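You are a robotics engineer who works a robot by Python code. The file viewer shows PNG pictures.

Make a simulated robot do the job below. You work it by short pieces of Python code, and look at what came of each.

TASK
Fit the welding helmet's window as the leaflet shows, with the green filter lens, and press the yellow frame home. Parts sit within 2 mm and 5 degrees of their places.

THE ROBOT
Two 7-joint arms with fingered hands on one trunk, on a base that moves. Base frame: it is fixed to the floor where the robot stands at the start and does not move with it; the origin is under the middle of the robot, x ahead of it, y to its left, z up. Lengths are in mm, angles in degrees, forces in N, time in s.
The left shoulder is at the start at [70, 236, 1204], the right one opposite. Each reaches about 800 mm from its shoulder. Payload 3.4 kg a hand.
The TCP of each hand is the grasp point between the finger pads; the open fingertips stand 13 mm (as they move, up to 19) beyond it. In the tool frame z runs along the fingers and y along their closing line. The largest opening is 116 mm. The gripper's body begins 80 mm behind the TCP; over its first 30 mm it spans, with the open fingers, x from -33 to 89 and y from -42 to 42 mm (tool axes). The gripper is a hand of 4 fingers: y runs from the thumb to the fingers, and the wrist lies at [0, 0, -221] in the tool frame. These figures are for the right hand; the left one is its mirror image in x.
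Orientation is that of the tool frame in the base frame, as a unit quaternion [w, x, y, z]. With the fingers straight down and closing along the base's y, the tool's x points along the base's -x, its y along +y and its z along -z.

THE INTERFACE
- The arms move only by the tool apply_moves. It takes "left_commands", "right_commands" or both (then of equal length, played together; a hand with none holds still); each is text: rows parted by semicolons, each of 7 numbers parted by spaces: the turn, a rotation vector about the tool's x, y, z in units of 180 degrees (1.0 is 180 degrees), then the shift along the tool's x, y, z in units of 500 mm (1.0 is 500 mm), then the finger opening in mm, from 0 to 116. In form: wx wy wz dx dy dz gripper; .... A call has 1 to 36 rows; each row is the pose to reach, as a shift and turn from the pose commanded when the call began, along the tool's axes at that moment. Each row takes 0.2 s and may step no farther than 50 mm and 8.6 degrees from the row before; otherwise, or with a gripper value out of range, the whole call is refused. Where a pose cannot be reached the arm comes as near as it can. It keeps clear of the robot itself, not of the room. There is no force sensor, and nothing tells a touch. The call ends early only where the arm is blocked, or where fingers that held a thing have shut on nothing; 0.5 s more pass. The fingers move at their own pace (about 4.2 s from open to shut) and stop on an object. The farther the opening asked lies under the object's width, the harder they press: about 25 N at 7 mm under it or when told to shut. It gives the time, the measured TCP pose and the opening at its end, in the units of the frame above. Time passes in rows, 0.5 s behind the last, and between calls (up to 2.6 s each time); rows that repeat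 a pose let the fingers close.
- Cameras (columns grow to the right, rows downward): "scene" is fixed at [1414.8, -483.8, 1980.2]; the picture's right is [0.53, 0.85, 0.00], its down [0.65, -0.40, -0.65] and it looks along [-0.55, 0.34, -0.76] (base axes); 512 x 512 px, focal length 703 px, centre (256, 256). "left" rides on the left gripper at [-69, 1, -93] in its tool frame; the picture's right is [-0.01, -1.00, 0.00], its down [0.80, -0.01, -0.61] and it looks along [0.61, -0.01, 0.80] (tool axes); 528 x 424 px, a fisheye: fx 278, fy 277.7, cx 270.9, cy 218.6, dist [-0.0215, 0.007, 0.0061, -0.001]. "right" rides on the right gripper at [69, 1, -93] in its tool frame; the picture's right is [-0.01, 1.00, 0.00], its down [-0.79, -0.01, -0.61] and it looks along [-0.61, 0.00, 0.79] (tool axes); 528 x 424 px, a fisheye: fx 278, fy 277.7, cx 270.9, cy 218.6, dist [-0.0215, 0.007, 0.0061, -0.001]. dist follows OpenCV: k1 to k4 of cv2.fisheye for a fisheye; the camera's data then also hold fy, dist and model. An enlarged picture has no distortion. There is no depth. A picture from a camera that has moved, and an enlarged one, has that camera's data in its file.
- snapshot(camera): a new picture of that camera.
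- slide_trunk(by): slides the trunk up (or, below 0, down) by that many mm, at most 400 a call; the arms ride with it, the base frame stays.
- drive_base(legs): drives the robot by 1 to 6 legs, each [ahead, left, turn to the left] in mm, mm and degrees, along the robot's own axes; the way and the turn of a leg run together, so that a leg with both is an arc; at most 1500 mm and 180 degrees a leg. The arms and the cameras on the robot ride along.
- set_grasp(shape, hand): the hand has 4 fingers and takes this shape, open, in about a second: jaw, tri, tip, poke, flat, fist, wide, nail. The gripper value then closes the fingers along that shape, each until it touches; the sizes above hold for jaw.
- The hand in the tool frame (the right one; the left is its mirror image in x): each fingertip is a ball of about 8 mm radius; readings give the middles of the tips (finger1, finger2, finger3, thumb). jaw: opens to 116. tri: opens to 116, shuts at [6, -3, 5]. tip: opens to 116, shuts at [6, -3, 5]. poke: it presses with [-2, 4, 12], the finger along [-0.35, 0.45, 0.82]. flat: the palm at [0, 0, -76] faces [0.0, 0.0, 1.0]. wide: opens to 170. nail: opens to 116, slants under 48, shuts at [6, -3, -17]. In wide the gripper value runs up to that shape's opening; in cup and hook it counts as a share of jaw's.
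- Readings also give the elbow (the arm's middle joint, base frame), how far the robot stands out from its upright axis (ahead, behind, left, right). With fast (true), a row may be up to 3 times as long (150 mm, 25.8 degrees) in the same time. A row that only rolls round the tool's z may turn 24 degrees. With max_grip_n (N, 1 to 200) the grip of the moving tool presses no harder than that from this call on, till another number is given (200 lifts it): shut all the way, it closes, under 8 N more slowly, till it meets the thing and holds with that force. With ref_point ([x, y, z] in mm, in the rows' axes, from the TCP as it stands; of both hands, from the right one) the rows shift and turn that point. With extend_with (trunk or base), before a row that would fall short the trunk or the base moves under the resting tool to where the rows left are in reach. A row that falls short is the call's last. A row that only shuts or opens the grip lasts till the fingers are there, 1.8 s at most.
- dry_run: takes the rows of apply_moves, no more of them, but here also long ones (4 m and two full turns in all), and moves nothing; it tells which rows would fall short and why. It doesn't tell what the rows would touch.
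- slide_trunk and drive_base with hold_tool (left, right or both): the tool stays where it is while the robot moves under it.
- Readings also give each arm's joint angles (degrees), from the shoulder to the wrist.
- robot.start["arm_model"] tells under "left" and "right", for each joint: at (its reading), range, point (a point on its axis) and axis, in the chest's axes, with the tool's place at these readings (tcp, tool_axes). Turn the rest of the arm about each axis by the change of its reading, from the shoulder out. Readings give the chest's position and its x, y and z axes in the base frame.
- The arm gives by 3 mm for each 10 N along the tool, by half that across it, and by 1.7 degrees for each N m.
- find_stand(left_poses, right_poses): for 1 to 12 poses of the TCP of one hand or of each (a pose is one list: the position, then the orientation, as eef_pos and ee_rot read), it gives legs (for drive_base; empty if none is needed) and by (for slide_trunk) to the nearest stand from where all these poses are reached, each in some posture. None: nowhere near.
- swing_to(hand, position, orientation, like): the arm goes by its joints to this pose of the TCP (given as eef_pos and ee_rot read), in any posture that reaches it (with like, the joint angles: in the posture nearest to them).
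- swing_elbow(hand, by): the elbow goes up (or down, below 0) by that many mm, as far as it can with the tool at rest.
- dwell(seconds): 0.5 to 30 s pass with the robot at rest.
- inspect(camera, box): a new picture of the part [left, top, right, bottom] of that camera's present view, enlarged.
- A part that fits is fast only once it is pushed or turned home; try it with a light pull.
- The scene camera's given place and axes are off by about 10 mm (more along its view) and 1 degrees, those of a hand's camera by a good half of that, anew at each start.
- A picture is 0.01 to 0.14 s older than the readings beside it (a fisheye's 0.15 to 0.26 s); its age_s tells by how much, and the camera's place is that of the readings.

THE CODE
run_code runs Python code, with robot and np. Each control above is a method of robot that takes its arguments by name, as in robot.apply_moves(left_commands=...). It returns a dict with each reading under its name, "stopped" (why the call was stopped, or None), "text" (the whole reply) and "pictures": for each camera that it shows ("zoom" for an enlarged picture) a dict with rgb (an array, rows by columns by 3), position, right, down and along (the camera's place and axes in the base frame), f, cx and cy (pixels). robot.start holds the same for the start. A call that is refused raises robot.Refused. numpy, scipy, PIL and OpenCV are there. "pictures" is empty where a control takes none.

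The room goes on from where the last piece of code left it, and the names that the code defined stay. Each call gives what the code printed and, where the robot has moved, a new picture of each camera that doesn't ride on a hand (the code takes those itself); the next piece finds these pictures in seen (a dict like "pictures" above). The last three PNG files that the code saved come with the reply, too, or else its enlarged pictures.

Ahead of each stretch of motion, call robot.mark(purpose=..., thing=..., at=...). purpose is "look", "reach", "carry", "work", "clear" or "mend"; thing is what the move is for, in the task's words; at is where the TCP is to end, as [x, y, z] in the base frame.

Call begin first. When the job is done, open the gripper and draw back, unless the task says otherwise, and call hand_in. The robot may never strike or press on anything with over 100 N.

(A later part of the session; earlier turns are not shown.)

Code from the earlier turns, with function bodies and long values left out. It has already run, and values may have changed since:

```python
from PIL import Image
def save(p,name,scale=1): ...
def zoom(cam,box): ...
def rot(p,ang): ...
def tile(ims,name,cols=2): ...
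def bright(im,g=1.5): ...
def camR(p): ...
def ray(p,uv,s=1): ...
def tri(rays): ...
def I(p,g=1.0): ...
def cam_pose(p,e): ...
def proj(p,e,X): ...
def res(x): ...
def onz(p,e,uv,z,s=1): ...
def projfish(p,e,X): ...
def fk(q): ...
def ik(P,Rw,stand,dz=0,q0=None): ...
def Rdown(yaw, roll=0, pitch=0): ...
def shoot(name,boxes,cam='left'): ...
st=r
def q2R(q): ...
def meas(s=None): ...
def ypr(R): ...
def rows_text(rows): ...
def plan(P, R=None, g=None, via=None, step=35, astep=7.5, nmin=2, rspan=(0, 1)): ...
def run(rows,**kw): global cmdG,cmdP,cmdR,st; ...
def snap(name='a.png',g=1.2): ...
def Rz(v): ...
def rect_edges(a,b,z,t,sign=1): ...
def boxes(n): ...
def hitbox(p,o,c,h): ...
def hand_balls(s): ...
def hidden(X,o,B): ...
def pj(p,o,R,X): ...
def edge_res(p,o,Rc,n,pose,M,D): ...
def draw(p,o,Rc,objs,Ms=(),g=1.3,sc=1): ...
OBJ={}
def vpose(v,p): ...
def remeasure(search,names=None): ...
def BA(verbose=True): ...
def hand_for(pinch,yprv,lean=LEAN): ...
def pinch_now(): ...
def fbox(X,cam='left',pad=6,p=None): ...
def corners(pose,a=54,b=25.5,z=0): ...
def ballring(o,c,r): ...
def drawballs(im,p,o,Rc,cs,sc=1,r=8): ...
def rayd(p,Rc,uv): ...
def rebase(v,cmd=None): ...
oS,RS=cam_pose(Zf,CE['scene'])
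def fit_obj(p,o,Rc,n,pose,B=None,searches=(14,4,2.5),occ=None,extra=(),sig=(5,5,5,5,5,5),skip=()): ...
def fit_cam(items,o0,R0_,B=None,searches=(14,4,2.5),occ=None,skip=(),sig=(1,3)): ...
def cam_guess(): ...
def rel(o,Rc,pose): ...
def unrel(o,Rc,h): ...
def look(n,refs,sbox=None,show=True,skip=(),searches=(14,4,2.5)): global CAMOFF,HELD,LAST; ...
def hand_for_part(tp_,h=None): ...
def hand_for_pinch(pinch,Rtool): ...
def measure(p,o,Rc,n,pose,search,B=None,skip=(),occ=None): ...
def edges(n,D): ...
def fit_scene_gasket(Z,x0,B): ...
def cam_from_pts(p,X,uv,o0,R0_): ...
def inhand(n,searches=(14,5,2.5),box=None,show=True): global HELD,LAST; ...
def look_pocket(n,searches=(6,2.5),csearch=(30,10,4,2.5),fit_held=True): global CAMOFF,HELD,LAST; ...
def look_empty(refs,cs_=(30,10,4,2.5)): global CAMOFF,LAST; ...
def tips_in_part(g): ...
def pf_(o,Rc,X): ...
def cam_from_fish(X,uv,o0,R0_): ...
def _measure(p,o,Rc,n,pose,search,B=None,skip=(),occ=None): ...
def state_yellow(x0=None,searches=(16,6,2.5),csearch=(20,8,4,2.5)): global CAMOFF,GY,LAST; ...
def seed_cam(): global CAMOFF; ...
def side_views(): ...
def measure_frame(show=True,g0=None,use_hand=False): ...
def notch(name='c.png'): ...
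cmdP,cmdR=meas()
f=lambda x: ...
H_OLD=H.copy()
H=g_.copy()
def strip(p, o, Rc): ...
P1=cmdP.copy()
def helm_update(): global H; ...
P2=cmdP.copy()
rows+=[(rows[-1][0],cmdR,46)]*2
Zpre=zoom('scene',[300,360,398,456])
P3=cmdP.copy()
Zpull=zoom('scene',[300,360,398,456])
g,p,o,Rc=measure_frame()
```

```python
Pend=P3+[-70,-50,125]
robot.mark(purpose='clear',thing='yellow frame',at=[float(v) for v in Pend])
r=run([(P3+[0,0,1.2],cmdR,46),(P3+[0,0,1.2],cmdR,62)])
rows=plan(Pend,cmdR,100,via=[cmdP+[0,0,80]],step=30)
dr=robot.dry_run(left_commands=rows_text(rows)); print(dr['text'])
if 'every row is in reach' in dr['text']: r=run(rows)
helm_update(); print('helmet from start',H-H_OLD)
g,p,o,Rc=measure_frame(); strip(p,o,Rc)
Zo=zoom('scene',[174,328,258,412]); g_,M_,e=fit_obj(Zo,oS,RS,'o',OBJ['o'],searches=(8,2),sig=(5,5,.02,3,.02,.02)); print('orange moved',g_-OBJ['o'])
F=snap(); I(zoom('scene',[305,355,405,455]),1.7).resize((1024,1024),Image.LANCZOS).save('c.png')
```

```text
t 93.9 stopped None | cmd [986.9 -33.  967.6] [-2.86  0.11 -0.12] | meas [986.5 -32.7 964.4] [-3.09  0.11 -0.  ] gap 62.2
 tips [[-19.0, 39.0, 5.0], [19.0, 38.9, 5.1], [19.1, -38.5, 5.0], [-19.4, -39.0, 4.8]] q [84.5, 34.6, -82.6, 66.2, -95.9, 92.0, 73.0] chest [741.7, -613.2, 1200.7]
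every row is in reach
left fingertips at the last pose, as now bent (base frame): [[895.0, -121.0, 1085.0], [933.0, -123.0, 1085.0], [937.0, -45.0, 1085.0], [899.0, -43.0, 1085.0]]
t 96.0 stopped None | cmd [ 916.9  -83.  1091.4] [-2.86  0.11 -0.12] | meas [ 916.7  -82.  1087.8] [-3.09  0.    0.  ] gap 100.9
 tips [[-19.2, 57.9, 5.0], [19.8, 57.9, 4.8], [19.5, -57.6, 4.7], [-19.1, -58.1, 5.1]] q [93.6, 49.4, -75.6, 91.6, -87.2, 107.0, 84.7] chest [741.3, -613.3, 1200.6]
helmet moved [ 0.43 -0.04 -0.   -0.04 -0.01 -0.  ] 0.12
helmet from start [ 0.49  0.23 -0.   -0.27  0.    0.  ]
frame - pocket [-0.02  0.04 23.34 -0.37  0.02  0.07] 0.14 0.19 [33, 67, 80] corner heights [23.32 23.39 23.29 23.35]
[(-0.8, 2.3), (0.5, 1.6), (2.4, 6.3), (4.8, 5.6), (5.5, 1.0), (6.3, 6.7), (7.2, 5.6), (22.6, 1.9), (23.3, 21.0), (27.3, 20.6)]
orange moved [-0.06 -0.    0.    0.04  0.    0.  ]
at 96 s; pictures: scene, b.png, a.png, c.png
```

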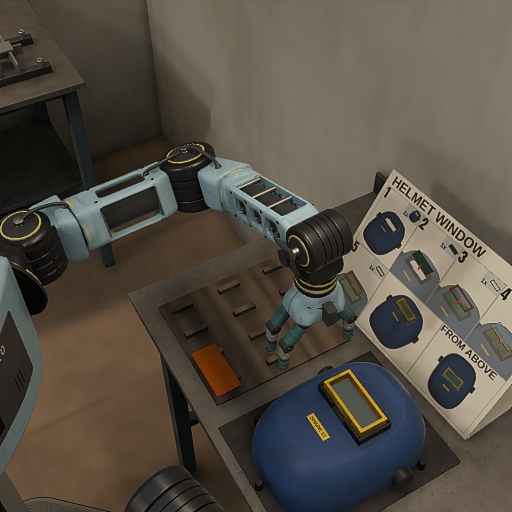

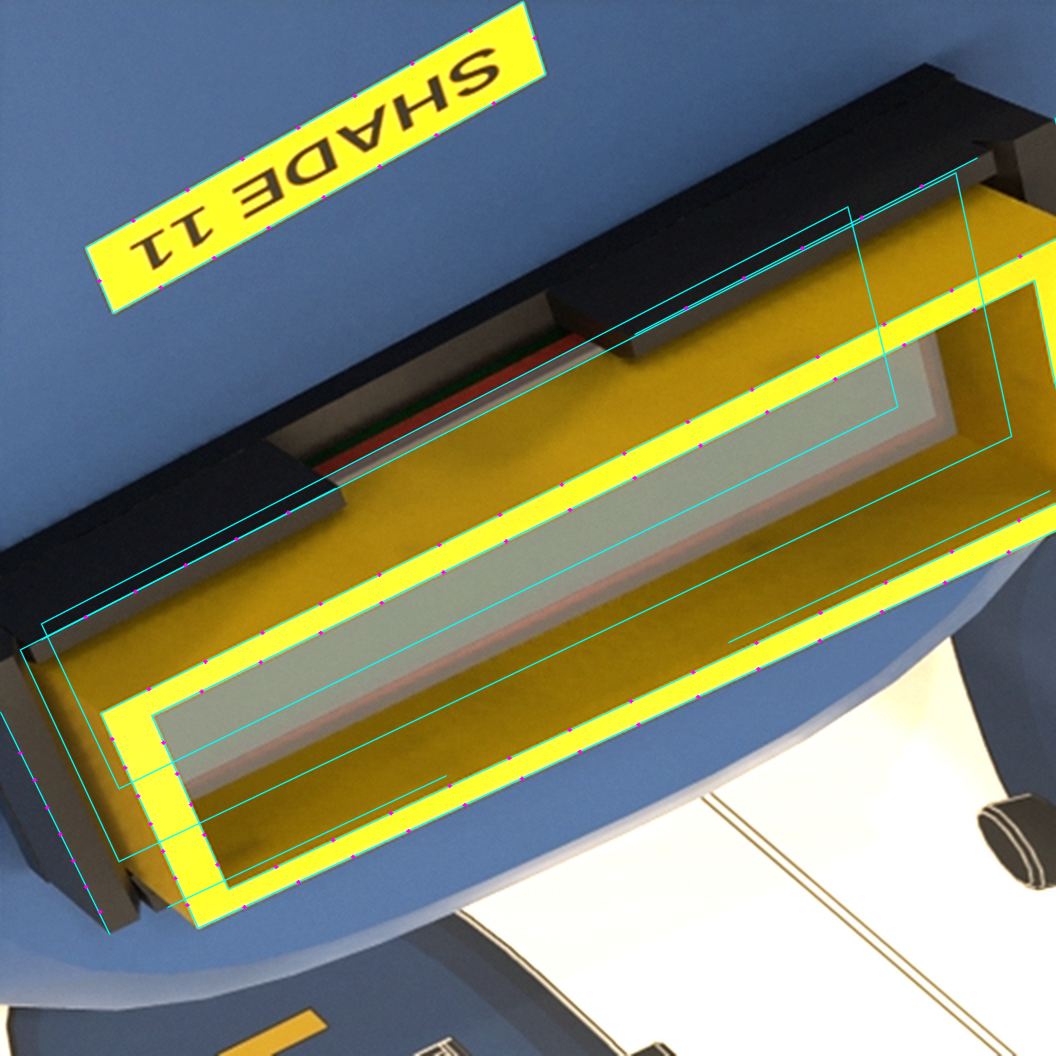

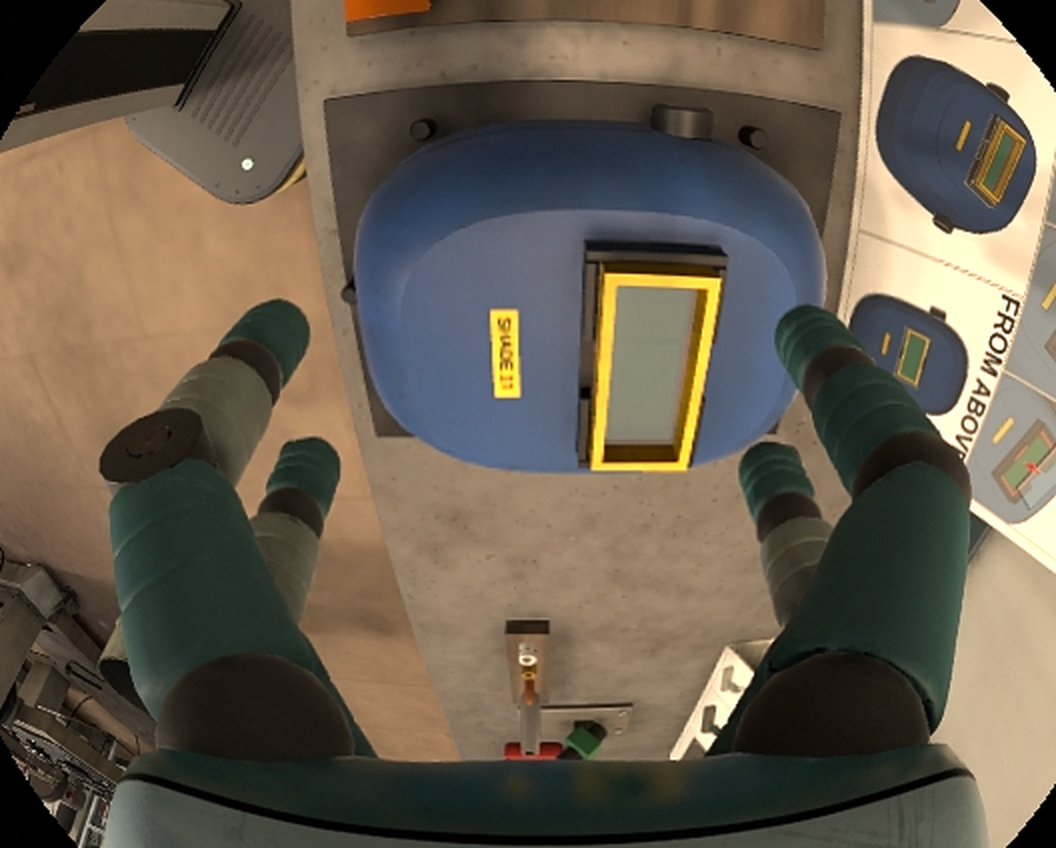

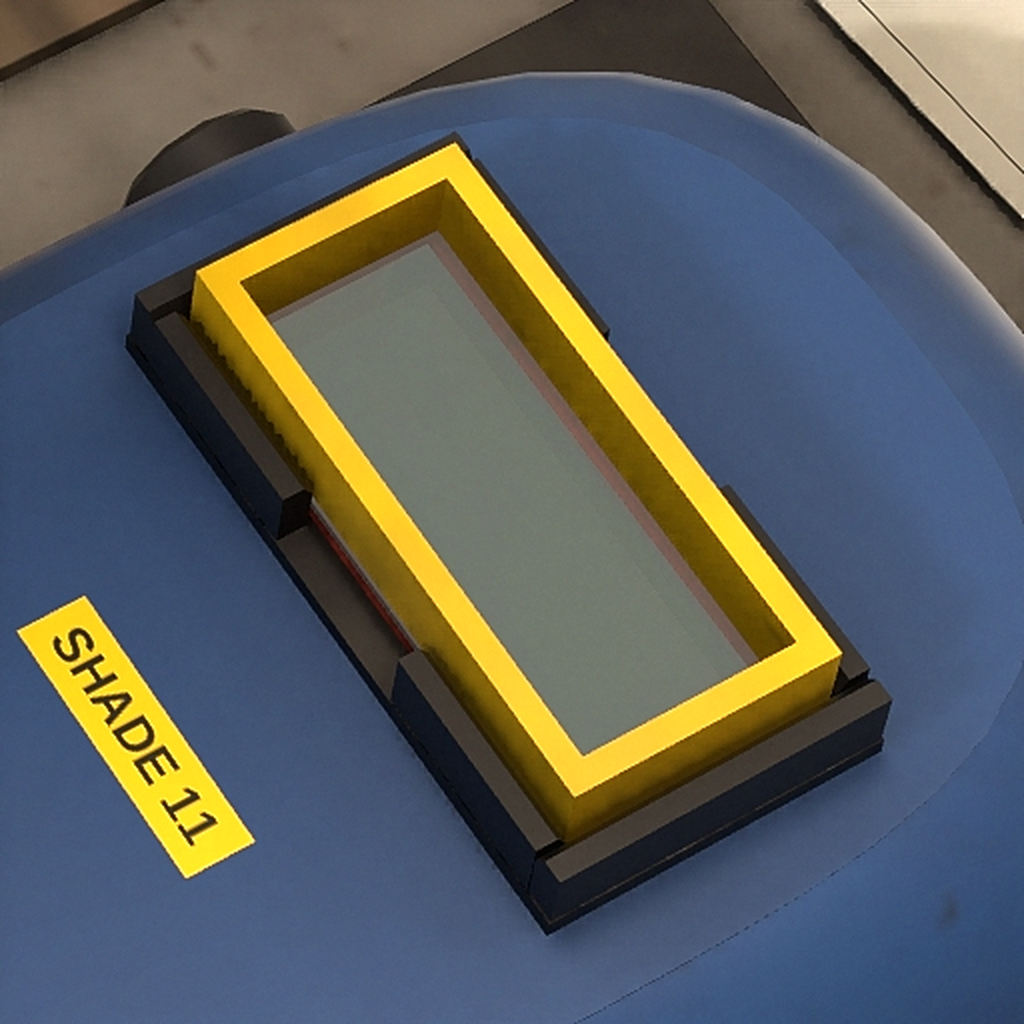

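Request:
hand_in()

```text
Handed in.
```

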